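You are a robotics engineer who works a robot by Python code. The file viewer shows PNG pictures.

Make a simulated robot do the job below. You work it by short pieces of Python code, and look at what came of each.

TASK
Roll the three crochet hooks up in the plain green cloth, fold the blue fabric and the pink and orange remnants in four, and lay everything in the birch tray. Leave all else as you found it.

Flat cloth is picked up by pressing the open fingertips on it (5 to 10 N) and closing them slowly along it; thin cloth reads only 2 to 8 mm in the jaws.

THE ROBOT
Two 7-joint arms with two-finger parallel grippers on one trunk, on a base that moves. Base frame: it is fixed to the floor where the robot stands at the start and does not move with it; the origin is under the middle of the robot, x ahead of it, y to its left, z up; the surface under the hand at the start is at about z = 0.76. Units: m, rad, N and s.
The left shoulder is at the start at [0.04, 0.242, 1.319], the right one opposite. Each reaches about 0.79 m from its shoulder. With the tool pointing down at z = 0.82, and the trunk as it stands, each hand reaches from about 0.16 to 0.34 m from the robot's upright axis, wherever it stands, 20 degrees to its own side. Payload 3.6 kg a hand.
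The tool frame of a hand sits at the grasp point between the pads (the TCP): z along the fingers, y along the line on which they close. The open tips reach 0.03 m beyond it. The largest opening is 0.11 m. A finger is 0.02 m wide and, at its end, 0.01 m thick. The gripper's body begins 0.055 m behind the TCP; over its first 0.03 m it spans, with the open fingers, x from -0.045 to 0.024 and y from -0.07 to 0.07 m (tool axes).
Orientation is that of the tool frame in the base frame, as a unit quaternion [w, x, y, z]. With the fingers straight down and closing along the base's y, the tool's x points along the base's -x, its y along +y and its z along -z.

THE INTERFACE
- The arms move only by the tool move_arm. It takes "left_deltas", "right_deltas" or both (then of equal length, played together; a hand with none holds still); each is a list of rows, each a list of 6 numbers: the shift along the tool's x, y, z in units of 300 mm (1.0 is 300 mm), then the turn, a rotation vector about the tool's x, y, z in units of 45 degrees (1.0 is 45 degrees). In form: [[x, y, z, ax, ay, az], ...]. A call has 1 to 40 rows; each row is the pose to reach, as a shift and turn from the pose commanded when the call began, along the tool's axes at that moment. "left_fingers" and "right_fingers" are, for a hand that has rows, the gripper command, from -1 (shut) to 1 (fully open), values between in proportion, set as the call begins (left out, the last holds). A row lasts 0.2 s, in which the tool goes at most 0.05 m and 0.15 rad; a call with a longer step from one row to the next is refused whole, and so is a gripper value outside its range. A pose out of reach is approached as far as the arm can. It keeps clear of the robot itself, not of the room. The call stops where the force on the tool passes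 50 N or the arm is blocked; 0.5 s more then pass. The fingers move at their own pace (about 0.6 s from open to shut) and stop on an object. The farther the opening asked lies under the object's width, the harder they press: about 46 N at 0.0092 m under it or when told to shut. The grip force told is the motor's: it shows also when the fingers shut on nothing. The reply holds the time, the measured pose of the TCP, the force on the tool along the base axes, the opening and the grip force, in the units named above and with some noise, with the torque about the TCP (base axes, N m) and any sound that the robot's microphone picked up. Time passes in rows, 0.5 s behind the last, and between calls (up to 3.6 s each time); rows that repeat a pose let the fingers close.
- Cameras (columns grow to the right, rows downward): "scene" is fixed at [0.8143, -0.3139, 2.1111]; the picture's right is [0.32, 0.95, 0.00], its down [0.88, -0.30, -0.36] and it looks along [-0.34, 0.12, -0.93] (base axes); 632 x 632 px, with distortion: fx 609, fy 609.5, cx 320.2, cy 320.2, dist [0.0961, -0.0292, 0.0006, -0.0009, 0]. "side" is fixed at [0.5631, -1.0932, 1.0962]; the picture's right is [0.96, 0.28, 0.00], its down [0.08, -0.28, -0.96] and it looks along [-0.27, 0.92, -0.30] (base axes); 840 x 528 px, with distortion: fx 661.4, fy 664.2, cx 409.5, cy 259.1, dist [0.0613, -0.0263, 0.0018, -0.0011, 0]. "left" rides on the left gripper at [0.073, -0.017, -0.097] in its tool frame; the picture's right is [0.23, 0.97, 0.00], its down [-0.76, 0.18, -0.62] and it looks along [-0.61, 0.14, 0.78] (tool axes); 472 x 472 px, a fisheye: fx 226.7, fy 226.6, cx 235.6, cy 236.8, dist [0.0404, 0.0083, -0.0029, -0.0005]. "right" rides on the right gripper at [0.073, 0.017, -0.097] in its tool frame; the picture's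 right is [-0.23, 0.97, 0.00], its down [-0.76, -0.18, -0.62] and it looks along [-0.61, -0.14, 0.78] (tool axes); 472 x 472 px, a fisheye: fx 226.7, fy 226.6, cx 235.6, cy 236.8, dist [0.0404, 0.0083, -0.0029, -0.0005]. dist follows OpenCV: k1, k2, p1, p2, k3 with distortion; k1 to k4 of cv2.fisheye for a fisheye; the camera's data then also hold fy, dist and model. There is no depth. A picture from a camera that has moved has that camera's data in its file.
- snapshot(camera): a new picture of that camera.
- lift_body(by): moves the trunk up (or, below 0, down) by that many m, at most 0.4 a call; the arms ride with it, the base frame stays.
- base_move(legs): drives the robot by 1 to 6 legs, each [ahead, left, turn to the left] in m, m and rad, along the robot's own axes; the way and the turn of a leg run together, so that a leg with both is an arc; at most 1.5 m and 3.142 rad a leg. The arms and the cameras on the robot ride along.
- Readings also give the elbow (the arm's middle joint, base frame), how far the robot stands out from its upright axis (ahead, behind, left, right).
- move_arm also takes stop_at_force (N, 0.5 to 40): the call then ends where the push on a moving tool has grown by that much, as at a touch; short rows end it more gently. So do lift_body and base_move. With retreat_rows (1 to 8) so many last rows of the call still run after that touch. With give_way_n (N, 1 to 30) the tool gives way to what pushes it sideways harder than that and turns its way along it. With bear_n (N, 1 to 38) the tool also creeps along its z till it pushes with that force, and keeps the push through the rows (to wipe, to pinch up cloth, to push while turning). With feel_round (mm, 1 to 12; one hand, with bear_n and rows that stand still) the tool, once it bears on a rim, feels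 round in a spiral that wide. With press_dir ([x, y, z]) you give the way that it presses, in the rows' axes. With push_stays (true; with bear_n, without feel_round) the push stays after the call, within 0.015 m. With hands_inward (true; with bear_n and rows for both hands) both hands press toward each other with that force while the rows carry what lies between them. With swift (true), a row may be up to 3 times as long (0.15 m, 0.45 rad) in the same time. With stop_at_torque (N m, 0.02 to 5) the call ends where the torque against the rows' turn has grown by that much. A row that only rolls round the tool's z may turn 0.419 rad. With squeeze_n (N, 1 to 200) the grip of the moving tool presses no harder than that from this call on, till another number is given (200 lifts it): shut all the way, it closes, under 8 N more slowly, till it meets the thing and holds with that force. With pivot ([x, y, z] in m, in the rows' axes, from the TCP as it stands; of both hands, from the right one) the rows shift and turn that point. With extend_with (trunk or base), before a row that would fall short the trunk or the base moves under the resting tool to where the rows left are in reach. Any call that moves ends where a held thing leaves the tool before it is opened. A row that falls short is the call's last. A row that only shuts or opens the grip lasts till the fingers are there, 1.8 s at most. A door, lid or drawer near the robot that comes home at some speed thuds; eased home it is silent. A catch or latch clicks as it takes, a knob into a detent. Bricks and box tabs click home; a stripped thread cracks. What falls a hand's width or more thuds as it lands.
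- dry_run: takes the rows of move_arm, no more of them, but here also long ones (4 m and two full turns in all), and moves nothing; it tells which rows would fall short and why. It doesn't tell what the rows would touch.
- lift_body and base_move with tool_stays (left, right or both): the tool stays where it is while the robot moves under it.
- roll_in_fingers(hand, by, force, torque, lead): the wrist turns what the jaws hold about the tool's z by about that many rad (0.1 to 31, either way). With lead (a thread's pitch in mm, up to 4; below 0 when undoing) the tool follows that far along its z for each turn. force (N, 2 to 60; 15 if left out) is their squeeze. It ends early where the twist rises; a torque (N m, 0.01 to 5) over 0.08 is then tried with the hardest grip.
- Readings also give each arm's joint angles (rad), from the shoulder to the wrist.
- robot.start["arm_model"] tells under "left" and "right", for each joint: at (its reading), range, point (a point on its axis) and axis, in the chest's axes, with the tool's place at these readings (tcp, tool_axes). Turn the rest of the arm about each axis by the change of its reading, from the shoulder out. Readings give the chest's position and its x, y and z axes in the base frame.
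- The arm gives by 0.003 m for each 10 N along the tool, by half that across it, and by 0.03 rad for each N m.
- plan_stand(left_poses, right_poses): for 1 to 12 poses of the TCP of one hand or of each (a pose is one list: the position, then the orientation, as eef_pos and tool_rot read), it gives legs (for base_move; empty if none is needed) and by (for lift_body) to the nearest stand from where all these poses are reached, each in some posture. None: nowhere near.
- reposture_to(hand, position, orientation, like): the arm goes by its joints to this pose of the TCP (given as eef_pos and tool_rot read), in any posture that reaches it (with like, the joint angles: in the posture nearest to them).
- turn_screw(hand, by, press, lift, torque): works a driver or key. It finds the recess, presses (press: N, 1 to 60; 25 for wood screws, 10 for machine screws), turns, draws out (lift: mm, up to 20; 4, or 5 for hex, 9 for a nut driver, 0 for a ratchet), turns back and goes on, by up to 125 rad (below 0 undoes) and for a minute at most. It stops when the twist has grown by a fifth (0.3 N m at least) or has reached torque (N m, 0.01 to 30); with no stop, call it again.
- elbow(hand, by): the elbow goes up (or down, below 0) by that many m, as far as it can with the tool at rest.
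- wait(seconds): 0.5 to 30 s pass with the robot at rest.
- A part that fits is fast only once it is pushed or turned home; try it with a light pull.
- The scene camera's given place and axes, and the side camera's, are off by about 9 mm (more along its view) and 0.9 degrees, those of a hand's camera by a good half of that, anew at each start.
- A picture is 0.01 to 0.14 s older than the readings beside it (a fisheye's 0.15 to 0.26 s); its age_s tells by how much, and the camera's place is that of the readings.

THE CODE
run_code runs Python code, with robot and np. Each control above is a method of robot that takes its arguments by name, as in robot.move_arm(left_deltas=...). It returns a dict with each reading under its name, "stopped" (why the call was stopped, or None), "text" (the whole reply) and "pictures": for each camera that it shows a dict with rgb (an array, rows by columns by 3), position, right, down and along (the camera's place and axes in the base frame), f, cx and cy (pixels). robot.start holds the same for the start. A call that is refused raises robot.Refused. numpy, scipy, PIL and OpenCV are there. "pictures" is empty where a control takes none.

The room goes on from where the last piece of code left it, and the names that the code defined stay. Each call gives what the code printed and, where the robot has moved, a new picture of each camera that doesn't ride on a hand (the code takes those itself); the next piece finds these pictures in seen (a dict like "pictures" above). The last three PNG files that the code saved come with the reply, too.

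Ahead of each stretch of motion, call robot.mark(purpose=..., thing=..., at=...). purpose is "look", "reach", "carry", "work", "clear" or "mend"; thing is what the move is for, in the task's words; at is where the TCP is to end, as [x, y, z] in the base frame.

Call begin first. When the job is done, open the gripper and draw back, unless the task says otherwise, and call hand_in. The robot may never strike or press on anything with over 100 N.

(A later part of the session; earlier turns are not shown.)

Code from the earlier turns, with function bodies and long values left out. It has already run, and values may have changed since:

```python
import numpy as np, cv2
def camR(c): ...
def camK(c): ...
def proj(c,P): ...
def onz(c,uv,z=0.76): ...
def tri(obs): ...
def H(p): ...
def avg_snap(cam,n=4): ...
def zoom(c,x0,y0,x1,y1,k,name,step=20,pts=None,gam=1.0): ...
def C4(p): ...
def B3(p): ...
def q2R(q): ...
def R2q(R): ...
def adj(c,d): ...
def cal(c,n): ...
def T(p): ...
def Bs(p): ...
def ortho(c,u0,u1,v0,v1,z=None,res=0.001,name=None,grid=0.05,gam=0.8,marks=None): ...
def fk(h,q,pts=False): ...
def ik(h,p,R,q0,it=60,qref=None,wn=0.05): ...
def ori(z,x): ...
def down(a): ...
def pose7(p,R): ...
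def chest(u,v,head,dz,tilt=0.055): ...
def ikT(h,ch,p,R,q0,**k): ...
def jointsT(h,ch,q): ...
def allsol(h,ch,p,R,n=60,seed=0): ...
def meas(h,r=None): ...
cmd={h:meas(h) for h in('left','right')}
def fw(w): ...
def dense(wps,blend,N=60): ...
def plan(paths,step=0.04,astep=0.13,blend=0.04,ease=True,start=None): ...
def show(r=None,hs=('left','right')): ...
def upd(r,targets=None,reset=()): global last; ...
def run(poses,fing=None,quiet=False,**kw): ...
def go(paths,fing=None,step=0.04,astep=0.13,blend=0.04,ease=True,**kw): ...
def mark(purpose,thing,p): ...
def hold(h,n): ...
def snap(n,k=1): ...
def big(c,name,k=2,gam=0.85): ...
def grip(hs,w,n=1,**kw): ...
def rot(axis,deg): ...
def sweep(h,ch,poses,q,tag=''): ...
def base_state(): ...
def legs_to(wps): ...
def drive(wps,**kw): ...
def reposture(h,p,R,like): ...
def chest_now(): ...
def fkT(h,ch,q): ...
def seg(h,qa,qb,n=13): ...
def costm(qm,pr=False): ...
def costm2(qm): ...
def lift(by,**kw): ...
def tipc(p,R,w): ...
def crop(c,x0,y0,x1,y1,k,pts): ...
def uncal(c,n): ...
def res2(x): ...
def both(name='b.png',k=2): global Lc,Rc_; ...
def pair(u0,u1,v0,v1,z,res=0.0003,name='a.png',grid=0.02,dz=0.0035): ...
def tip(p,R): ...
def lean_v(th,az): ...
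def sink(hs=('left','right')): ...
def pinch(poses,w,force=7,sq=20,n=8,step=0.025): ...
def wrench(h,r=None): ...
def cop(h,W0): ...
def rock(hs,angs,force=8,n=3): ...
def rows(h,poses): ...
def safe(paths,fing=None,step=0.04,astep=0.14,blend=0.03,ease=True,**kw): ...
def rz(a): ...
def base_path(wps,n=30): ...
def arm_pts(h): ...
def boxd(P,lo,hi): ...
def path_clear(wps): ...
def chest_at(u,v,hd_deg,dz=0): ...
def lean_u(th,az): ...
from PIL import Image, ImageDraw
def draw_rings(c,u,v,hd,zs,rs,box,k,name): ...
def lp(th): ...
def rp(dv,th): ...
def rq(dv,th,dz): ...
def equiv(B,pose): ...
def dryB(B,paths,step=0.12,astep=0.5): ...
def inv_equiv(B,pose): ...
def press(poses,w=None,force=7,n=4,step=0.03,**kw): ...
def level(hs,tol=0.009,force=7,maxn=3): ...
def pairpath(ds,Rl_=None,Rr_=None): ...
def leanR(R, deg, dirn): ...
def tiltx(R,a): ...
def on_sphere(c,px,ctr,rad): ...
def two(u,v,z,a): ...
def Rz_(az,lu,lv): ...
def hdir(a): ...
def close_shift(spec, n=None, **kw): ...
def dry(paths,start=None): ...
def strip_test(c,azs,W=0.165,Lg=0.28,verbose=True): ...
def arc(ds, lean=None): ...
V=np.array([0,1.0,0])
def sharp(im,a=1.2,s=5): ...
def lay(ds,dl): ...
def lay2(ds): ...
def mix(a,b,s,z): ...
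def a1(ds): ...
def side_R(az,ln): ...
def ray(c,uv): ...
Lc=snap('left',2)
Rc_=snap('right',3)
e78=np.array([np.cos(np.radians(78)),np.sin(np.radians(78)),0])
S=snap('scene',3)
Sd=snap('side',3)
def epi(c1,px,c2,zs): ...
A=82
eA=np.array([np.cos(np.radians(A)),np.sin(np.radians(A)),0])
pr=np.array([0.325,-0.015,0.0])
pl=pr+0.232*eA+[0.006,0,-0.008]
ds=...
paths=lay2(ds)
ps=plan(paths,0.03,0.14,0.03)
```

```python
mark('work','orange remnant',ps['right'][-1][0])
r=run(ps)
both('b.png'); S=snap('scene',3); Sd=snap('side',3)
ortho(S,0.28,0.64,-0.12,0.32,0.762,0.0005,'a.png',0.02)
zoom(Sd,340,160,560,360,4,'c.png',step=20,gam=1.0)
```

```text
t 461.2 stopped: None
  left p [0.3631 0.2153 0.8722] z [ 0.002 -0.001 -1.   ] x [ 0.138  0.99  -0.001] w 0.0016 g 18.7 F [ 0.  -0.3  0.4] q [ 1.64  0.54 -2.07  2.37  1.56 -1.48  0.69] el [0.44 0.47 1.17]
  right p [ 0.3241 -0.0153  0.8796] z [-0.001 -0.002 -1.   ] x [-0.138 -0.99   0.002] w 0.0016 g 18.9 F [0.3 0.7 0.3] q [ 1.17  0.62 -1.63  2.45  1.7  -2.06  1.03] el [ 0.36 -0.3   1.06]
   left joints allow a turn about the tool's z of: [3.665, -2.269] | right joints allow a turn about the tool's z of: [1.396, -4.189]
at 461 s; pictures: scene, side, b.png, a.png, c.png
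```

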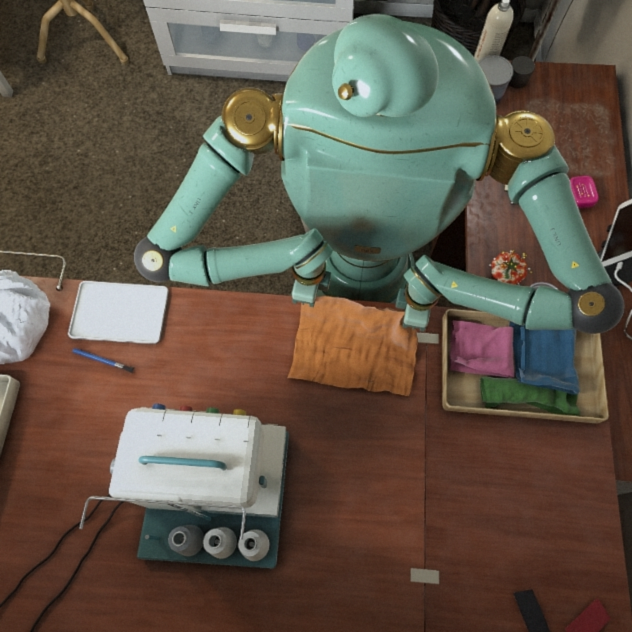

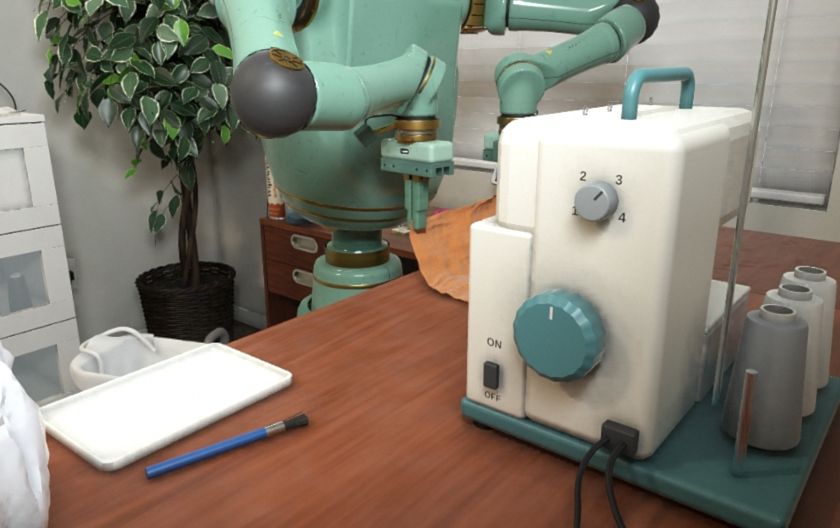

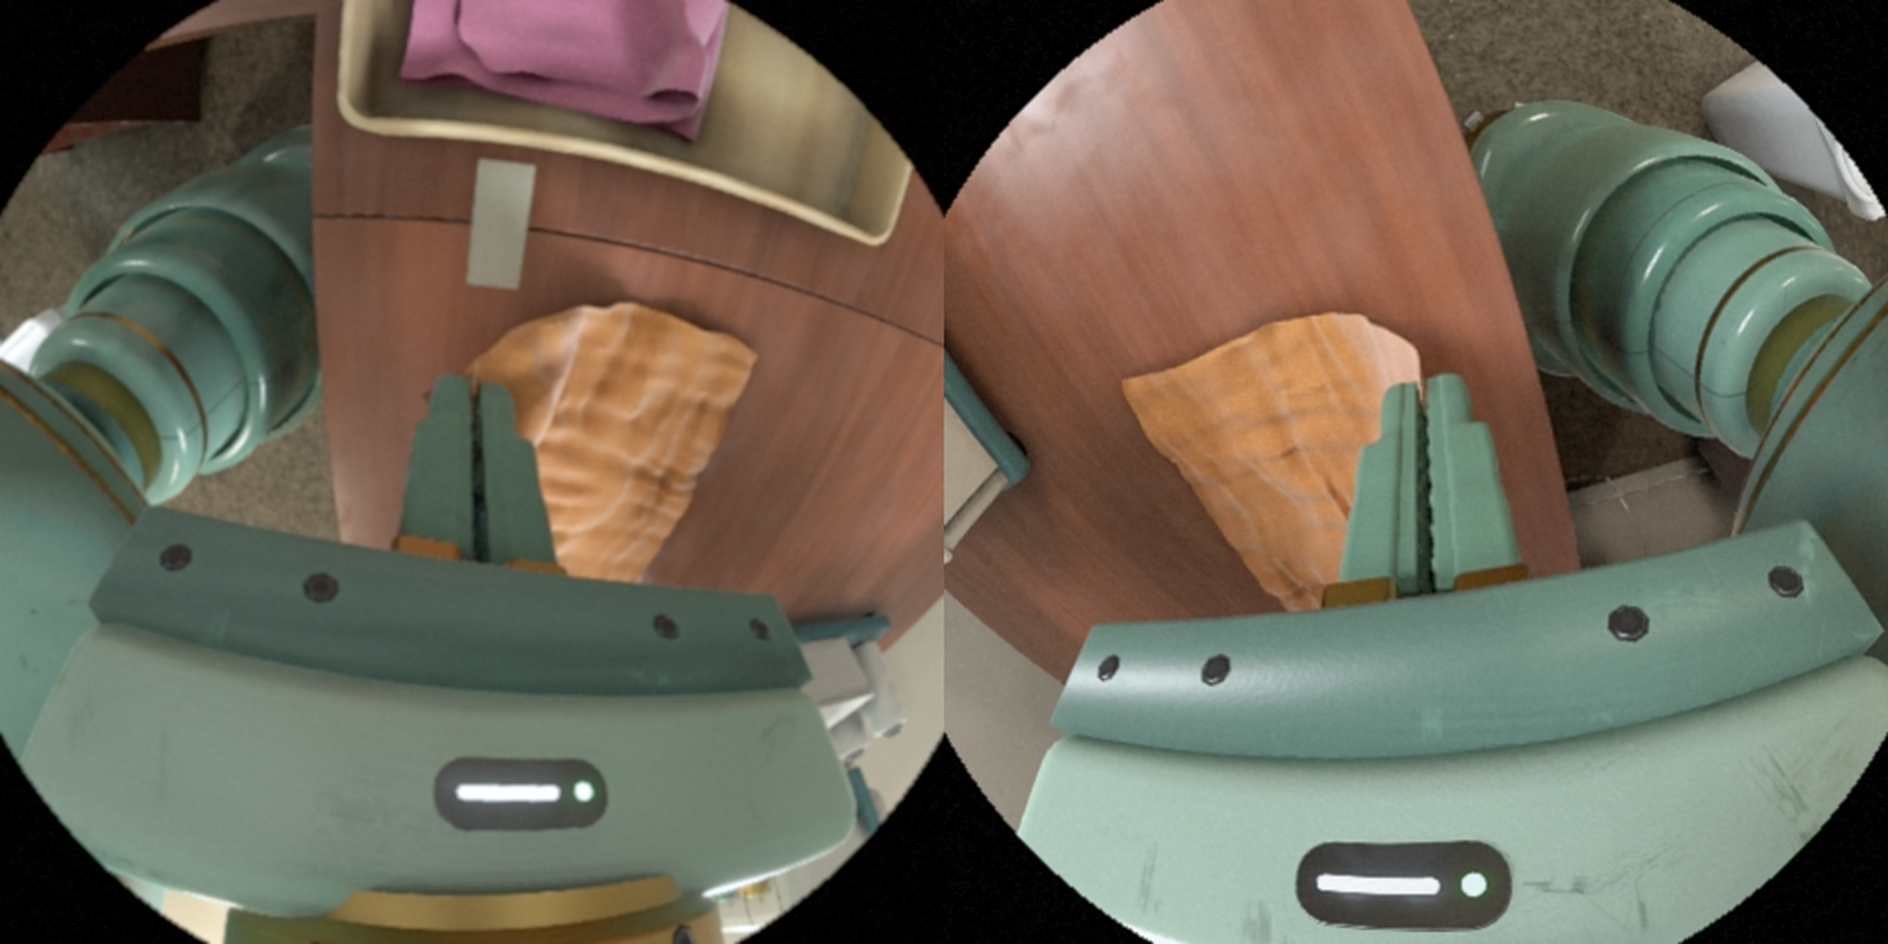

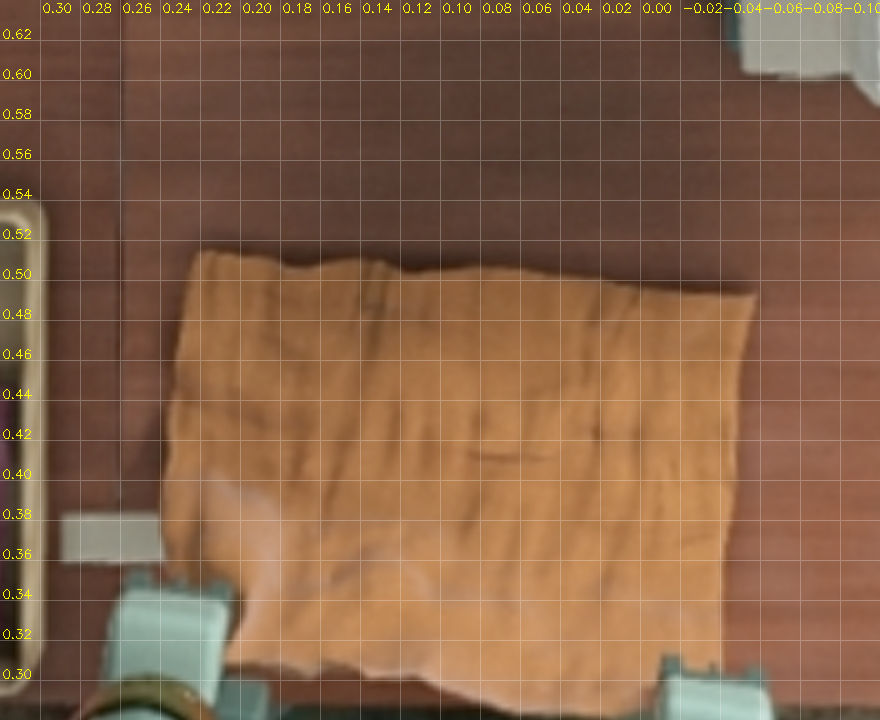

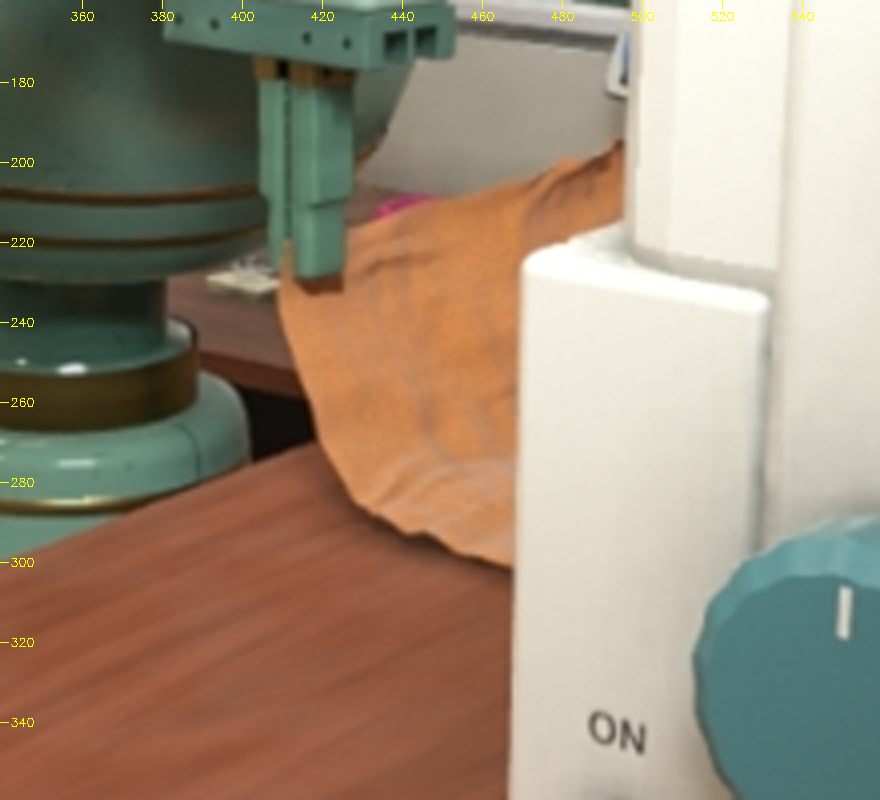

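```python
a=ortho(Lc,0.34,0.56,0.10,0.28,0.762,0.0004,None,0.02)
b=ortho(Rc_,0.34,0.56,-0.10,0.08,0.762,0.0004,None,0.02)
Image.fromarray(np.hstack([a,b])).save('a.png')
print(T(onz(Lc,(378,177.5),0.763)[0]),T(onz(Rc_,(89,190),0.763)[0]))
```

```text
[0.5247 0.2199 0.763 ] [ 0.4949 -0.0522  0.763 ]
at 461 s; pictures: a.png
```

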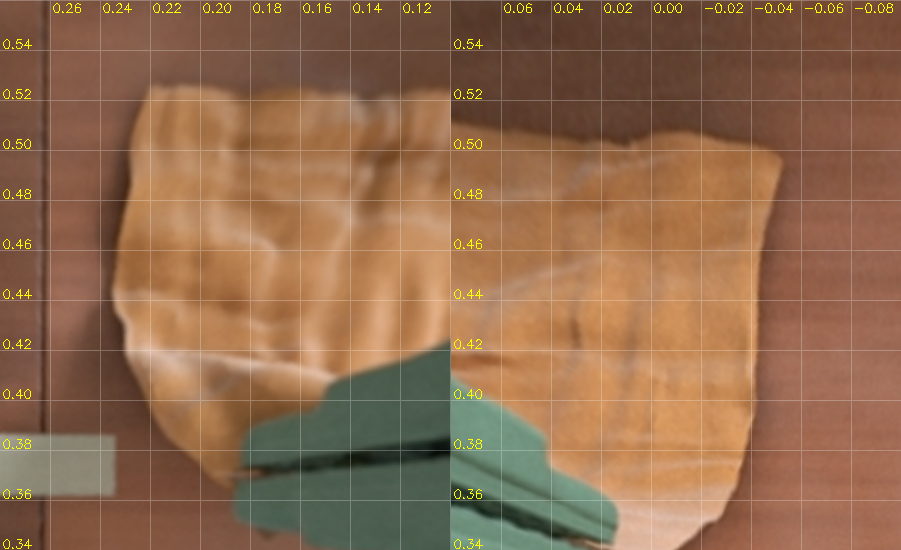

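```python
A2=84.5; e2=np.array([np.cos(np.radians(A2)),np.sin(np.radians(A2)),0]); n2=np.array([e2[1],-e2[0],0])
tr0=cmd['right'][0]+0.03*cmd['right'][1][:,2]; tl0=cmd['left'][0]+0.03*cmd['left'][1][:,2]
tr1=np.array([0.478,-0.033,0.76]); tl1=np.array([0.510,0.209,0.763])
prof=[(0.33,0.091),(0.64,0.074),(0.87,0.046),(1.0,0.022)]
def fold1(prof):
    P={'left':[],'right':[]}
    for s,h in prof:
        s_=min(s,1.0); az=A+(A2-A)*s_
        Rr_=leanR(down(az+180),10*s_,n2); Rl_=leanR(leanR(down(az),20*s_,-e2),10*s_,n2)
        a=tr0+(tr1-tr0)*s; a[2]=0.76+h; b=tl0+(tl1-tl0)*s; b[2]=0.763+h-0.010*(1-s_)
        P['right'].append(tip(a,Rr_)); P['left'].append(tip(b,Rl_))
    return P
paths=fold1(prof)
mark('work','orange remnant',paths['right'][-1][0])
r=safe(paths,step=0.022,blend=0.025)
both('b.png'); S=snap('scene',3); Sd=snap('side',3)
ortho(S,0.32,0.60,-0.12,0.32,0.77,0.0005,'a.png',0.02)
a=ortho(Lc,0.36,0.58,0.10,0.28,0.765,0.0004,None,0.02)
b=ortho(Rc_,0.34,0.56,-0.10,0.08,0.765,0.0004,None,0.02)
Image.fromarray(np.hstack([a,b])).save('c.png')
```

```text
t 463.9 stopped: None
  left p [0.5137 0.1977 0.812 ] z [-0.126  0.355 -0.926] x [0.148 0.93  0.337] w 0.0016 g 18.7 F [-0.8 -0.2 -1.2] q [ 1.57  0.18 -2.09  1.46  2.06 -1.68  0.18] el [0.46 0.36 1.14]
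  right p [ 0.4832 -0.0337  0.8114] z [-0.17   0.021 -0.985] x [-0.095 -0.995 -0.005] w 0.0016 g 18.7 F [-0.3  0.9  0.2] q [ 1.09  0.53 -1.4   1.7   1.8  -1.88  0.2 ] el [ 0.36 -0.28  1.04]
   left joints allow a turn about the tool's z of: [3.665, -2.967] | right joints allow a turn about the tool's z of: [2.793, -3.316]
at 464 s; pictures: scene, side, b.png, a.png, c.png
```

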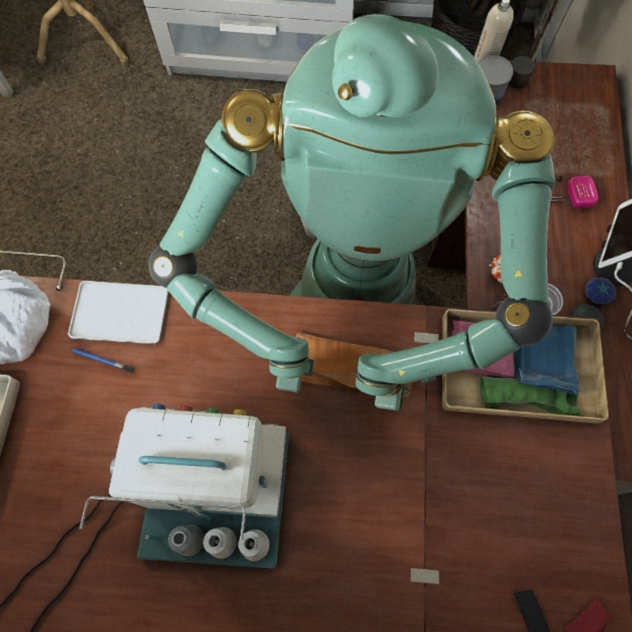

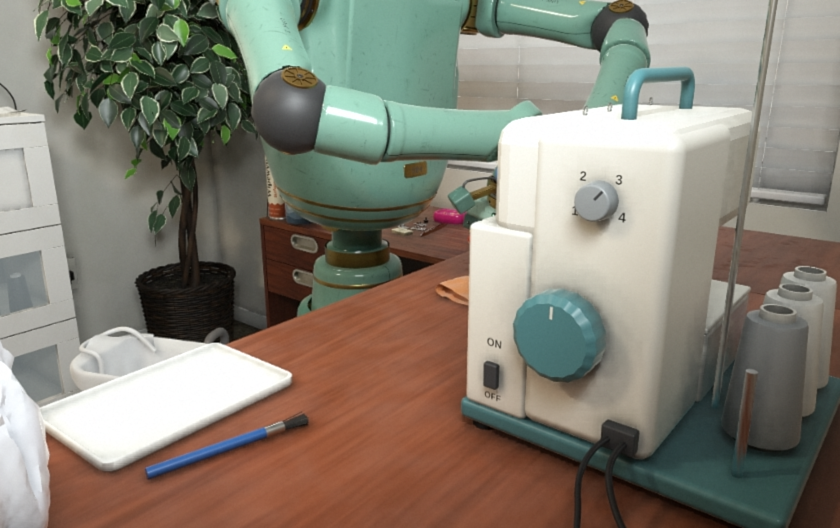

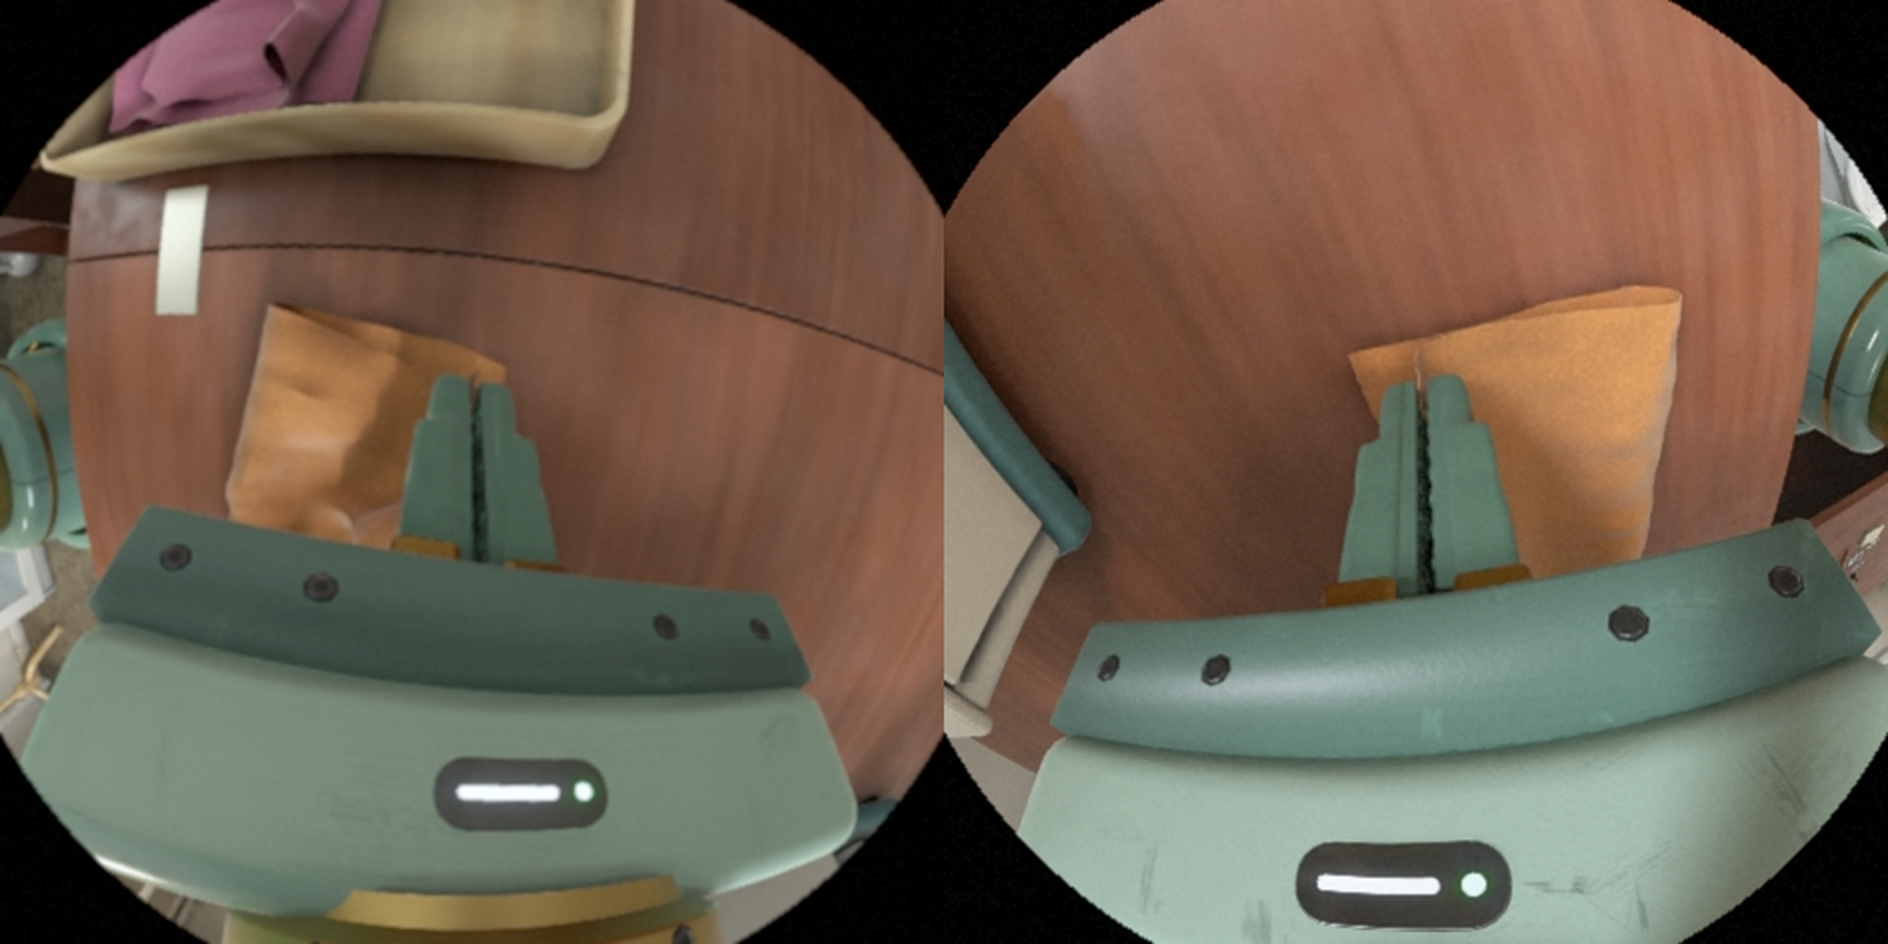

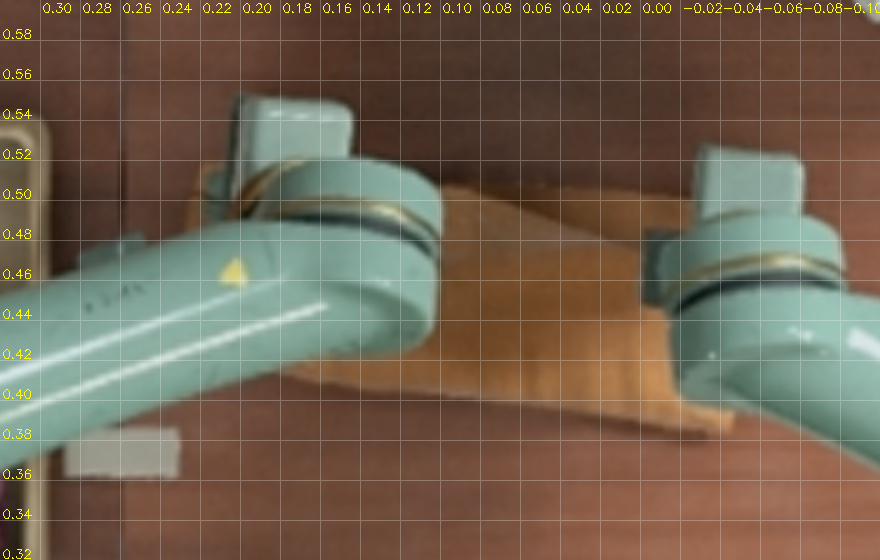

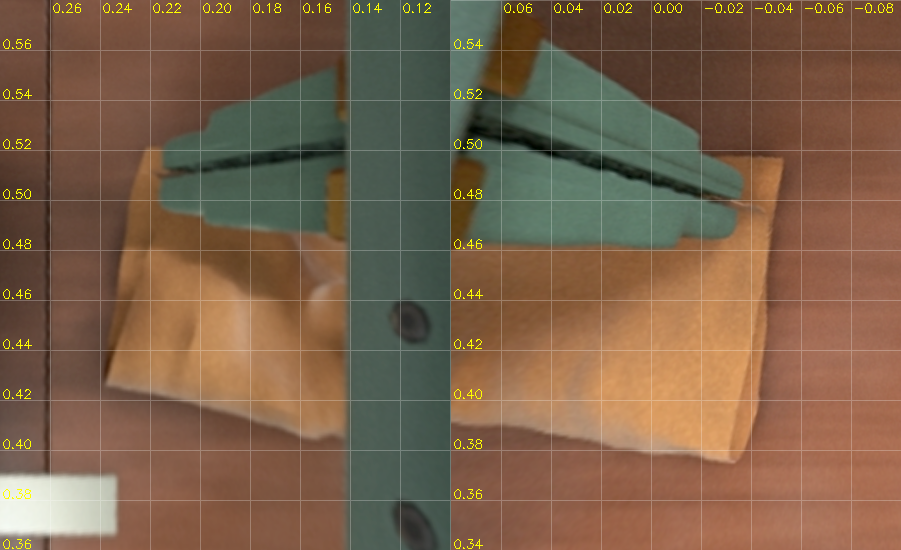

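```python
Rr=cmd['right'][1]
def Rl_f(k): return leanR(leanR(down(A2),k,e2),10,n2)
paths={'left':[tip([0.492,0.212,0.803],Rl_f(-8)),tip([0.482,0.216,0.782],Rl_f(5))],
       'right':[tip([0.477,-0.033,0.780],Rr),tip([0.477,-0.034,0.775],Rr)]}
mark('work','orange remnant',paths['left'][-1][0])
r=safe(paths,step=0.015,astep=0.09,blend=0.015)
both('b.png'); S=snap('scene',3); Sd=snap('side',3)
ortho(S,0.32,0.60,-0.12,0.32,0.77,0.0005,'a.png',0.02)
a=ortho(Lc,0.34,0.56,0.10,0.28,0.765,0.0004,None,0.02)
b=ortho(Rc_,0.34,0.56,-0.10,0.08,0.765,0.0004,None,0.02)
Image.fromarray(np.hstack([a,b])).save('c.png')
```

```text
t 465.5 stopped: None
  left p [0.4875 0.2173 0.812 ] z [-0.179 -0.069 -0.981] x [ 0.083  0.993 -0.085] w 0.0016 g 18.5 F [-0.1 -3.1 -0.3] q [ 1.48  0.56 -1.92  1.74  1.86 -1.34 -0.03] el [0.43 0.48 1.12]
  right p [ 0.4813 -0.0328  0.8044] z [-0.173  0.021 -0.985] x [-0.096 -0.995 -0.004] w 0.0016 g 18.6 F [-0.2  4.2  0.5] q [ 1.08  0.53 -1.4   1.69  1.78 -1.87  0.19] el [ 0.36 -0.28  1.03]
   left joints allow a turn about the tool's z of: [2.967, -3.316] | right joints allow a turn about the tool's z of: [2.793, -3.316]
at 465 s; pictures: scene, side, b.png, a.png, c.png
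```

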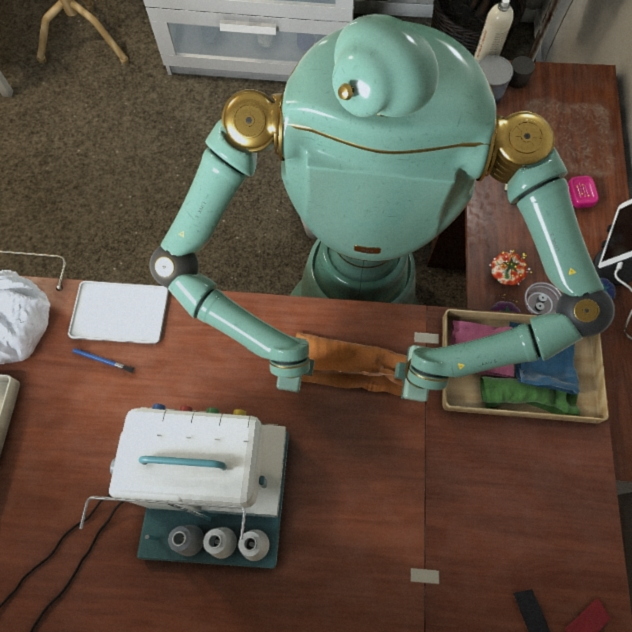

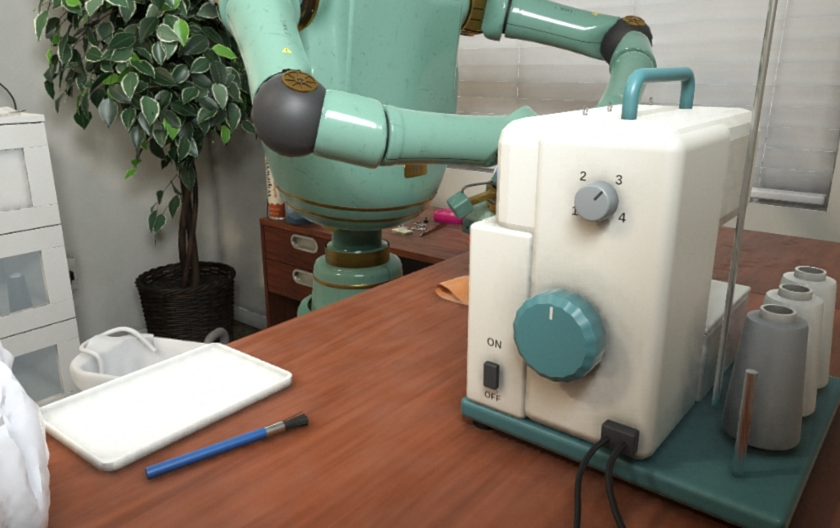

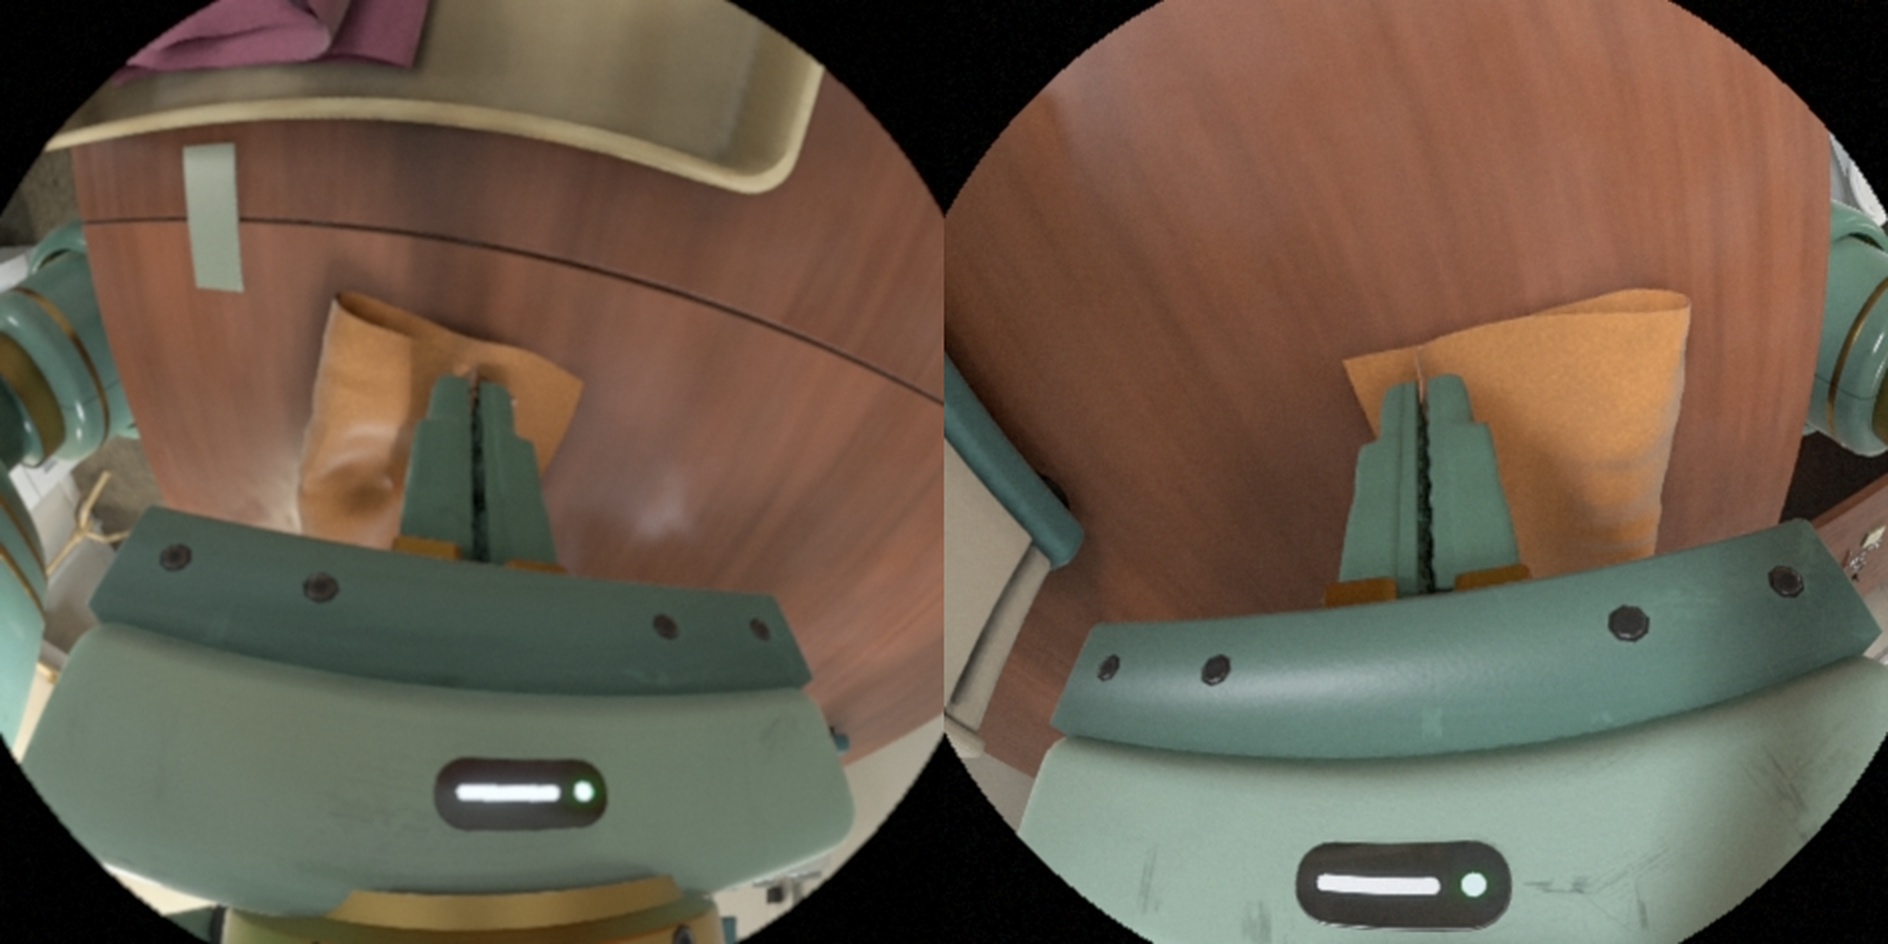

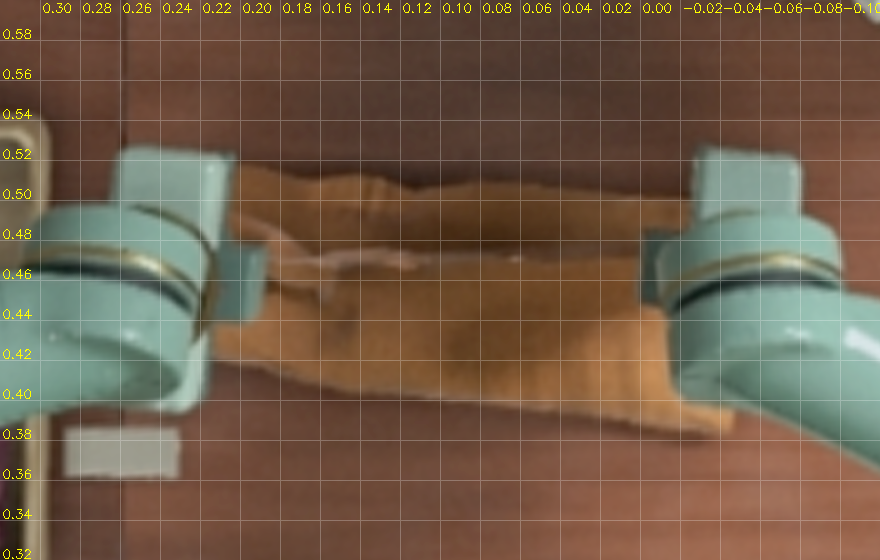

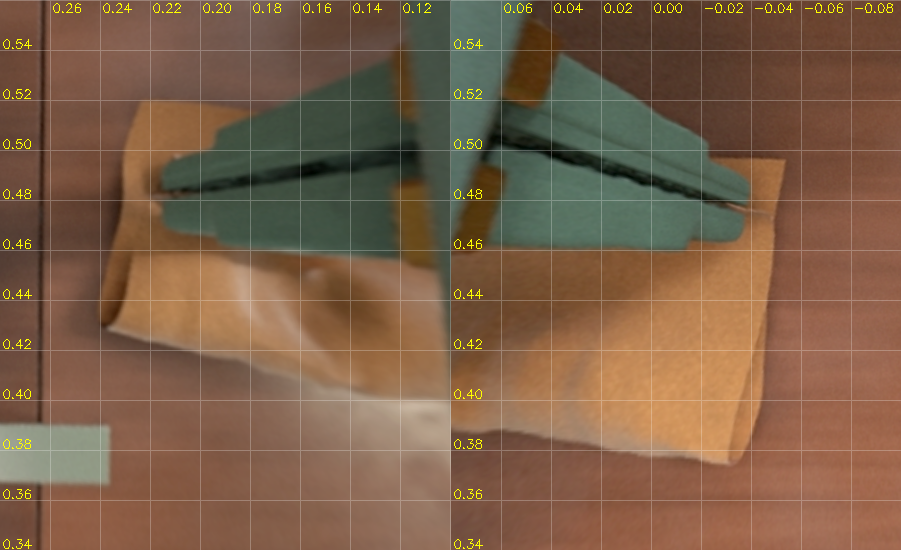

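```python
tr=cmd['right'][0]+0.03*cmd['right'][1][:,2]; tl=cmd['left'][0]+0.03*cmd['left'][1][:,2]
Rr=cmd['right'][1]; Rl=cmd['left'][1]
paths={'right':[tip(tr+0.018*n2+[0,0,0.001],Rr),tip(tr+0.032*n2+[0,0,0.016],Rr),tip(tr+0.015*n2+[0,0,0.06],down(A2+180)),tip([0.45,-0.075,0.875],down(255))],
       'left':[tip(tl+0.025*n2+[0,0.002,0.0],Rl),tip(tl+0.05*n2+[0,0.006,0.012],Rl),tip(tl+0.045*n2+[0,0.015,0.06],Rl),tip([0.49,0.265,0.88],down(100))]}
ps=plan(paths,0.02,0.12,0.012)
for h in ps: ps[h]=[cmd[h]]*2+ps[h]
print(robot.dry_run(**{h+'_deltas':rows(h,v) for h,v in ps.items()})['text'], len(ps['left']))
mark('clear','orange remnant',ps['right'][-1][0])
r=run(ps,{'left':0.02,'right':0.02})
both('b.png'); S=snap('scene',4); Sd=snap('side',3)
ortho(S,0.32,0.60,-0.12,0.32,0.765,0.0005,'a.png',0.02)
a=ortho(Lc,0.34,0.58,0.06,0.28,0.765,0.0004,None,0.02)
b=ortho(Rc_,0.34,0.58,-0.10,0.12,0.765,0.0004,None,0.02)
Image.fromarray(np.hstack([a,b])).save('c.png')
```

```text
every row is in reach 12
t 468.7 stopped: None
  right p [ 0.4502 -0.0746  0.9041] z [-0.005 -0.003 -1.   ] x [-0.255 -0.967  0.004] w 0.0198 g 0.0 F [0.3 0.6 0. ] q [ 1.25  0.78 -1.4   2.14  1.86 -1.97  0.61] el [ 0.34 -0.34  1.09]
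  left p [0.4907 0.2654 0.9101] z [-0.001 -0.002 -1.   ] x [-0.173  0.985 -0.002] w 0.0198 g 0.1 F [-0.1 -0.5  0. ] q [ 1.75  0.74 -1.95  2.07  1.85 -1.48  0.43] el [0.41 0.53 1.2 ]
   left joints allow a turn about the tool's z of: [3.491, -2.618] | right joints allow a turn about the tool's z of: [2.443, -4.014]
at 469 s; pictures: scene, side, b.png, a.png, c.png
```

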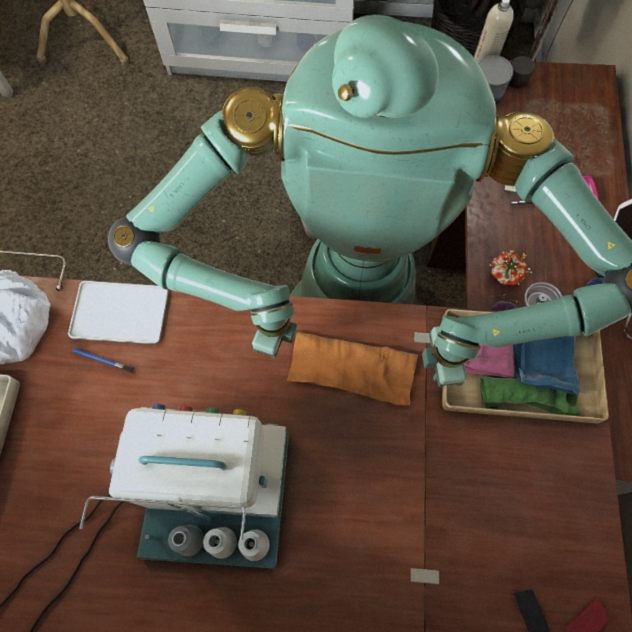

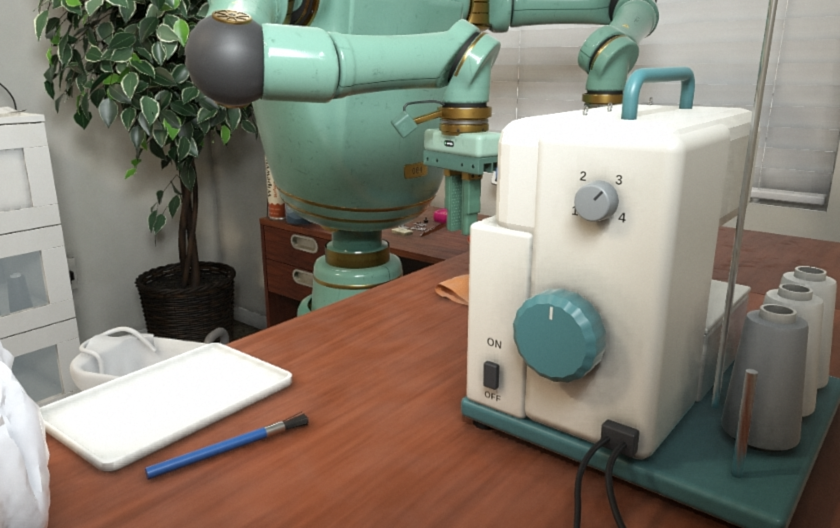

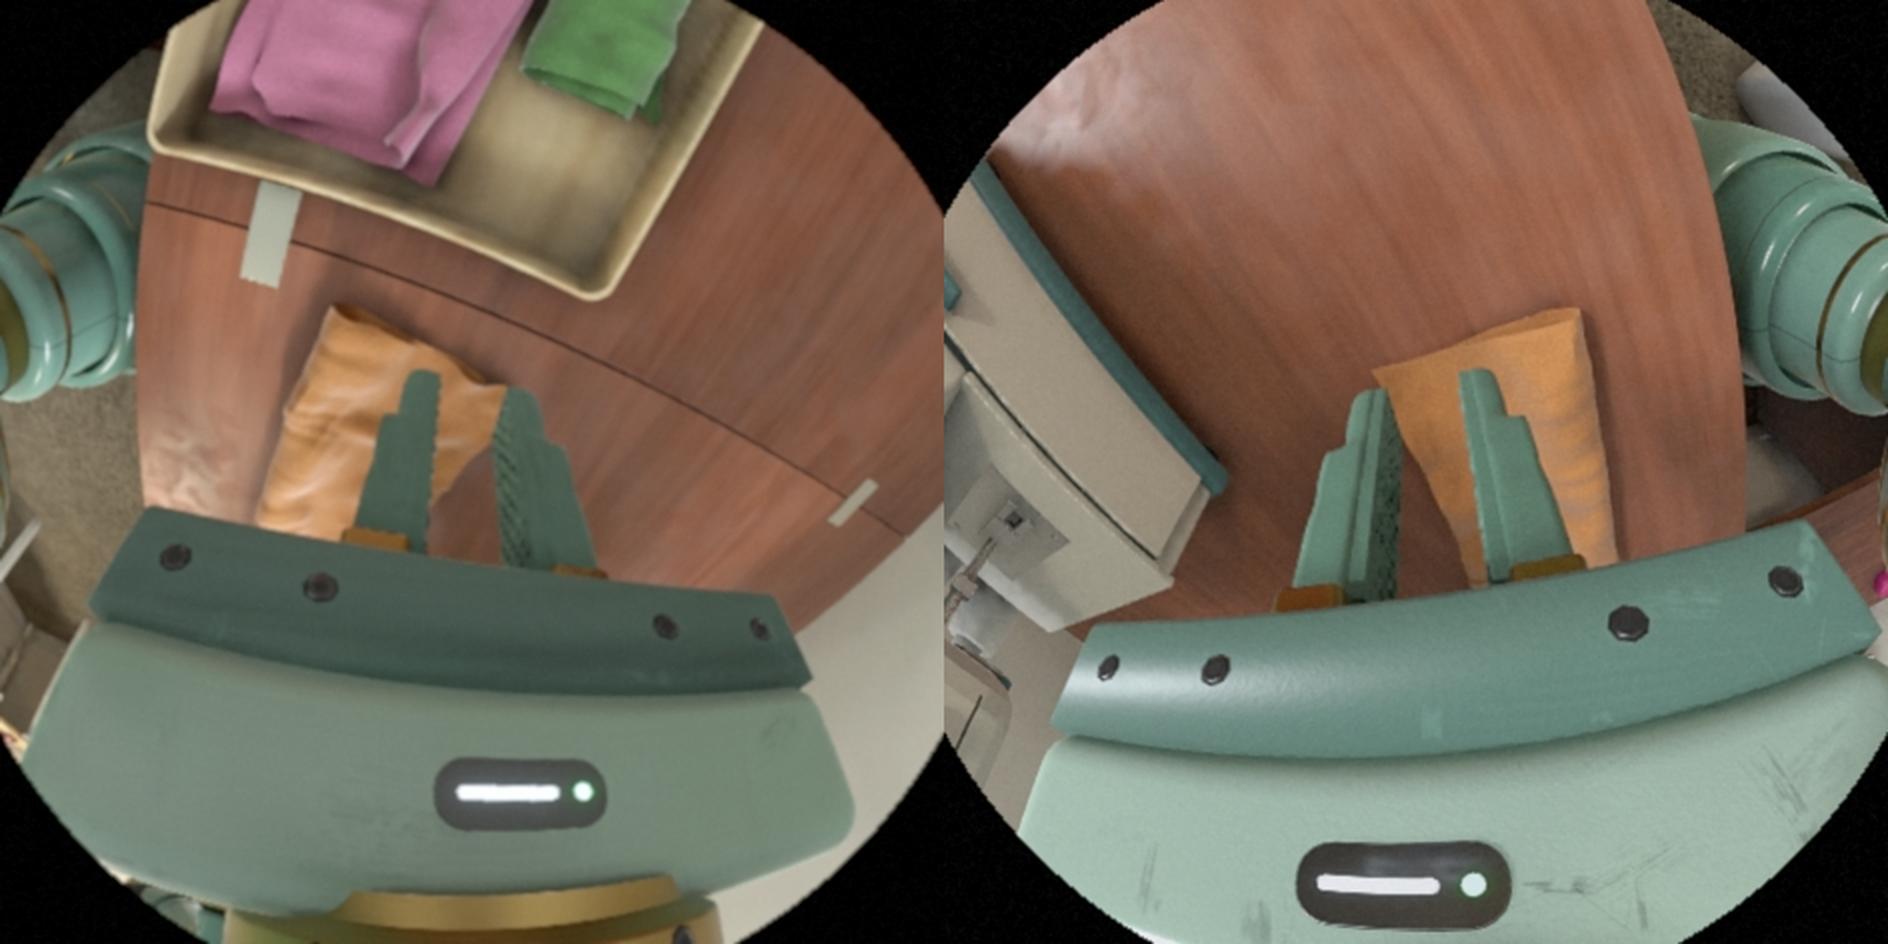

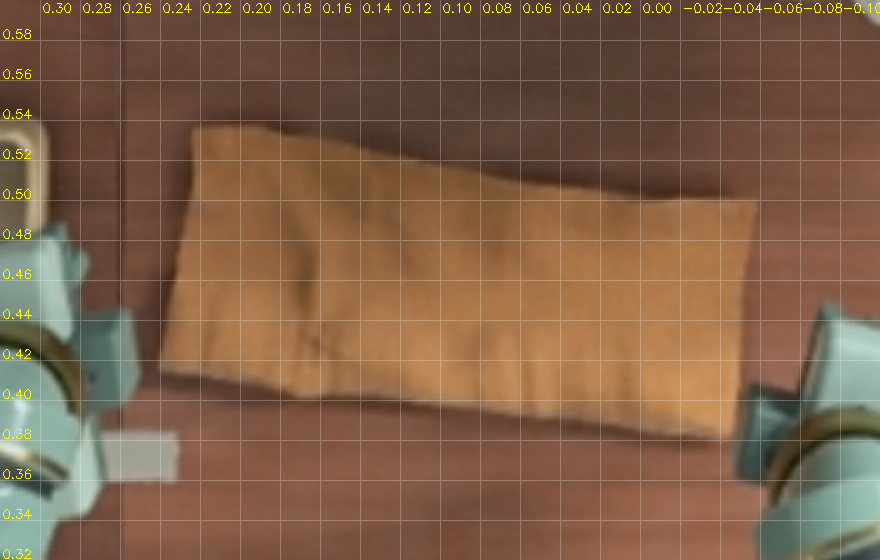

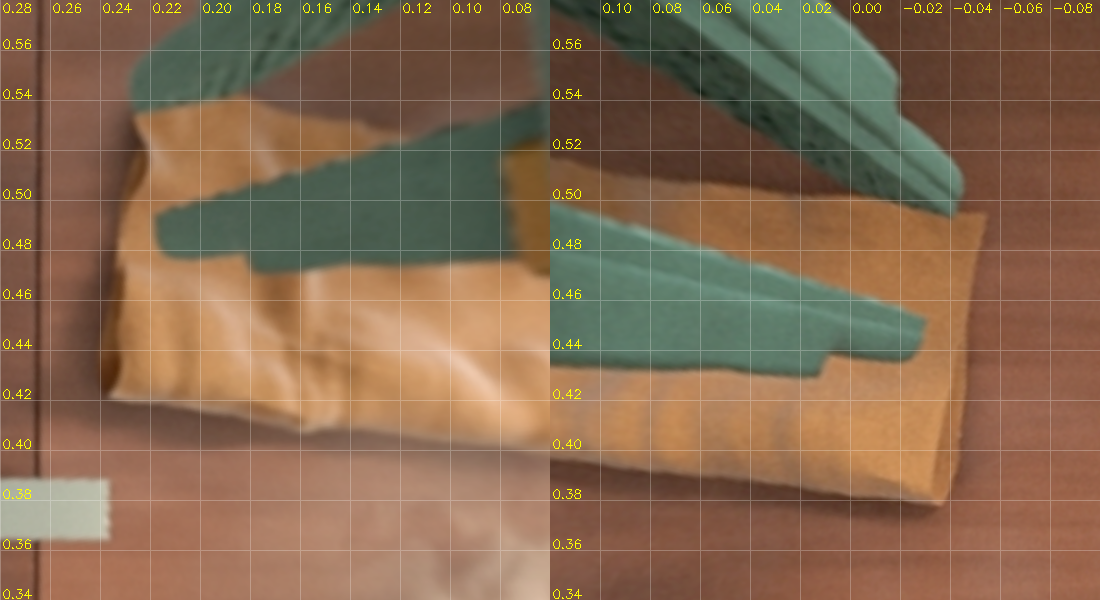

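```python
paths={'left':[(np.array([0.51,0.36,0.925]),down(65)),(np.array([0.52,0.43,0.93]),down(30))],
        'right':[(np.array([0.45,0.06,0.885]),down(215)),(np.array([0.472,0.215,0.838]),down(173))]}
print(dry({'right':[(np.array([0.472,0.215,0.838]),down(173)),(np.array([0.474,0.224,0.792]),leanR(down(173),1.8,V))],'left':[paths['left'][1]]*2}))
mark('reach','orange remnant',[0.472,0.215,0.838])
r=safe(paths,{'right':0.055,'left':0.046},step=0.04,astep=0.14,blend=0.06)
if r is not None:
    both('b.png'); ortho(Rc_,0.39,0.57,0.12,0.30,0.766,0.00025,'a.png',0.02)
```

```text
every row is in reach
t 471.6 stopped: None
  left p [0.52   0.4305 0.9311] z [-0.003  0.001 -1.   ] x [ 0.868  0.497 -0.002] w 0.0458 g 0.0 F [-0.1 -0.2  0.1] q [ 1.71  1.19 -1.82  1.98  1.95 -1.61 -1.3 ] el [0.31 0.62 1.19]
  right p [0.4717 0.216  0.8383] z [ 0.001 -0.006 -1.   ] x [-0.992  0.123 -0.002] w 0.0547 g 0.2 F [-0.   1.1  0.1] q [ 1.25 -0.18 -1.61  1.29  1.7  -1.81  2.13] el [ 0.41 -0.06  1.06]
   left joints allow a turn about the tool's z of: [1.745, -4.363] | right joints allow a turn about the tool's z of: [0.873, -5.061]
at 472 s; pictures: scene, side, b.png, a.png
```

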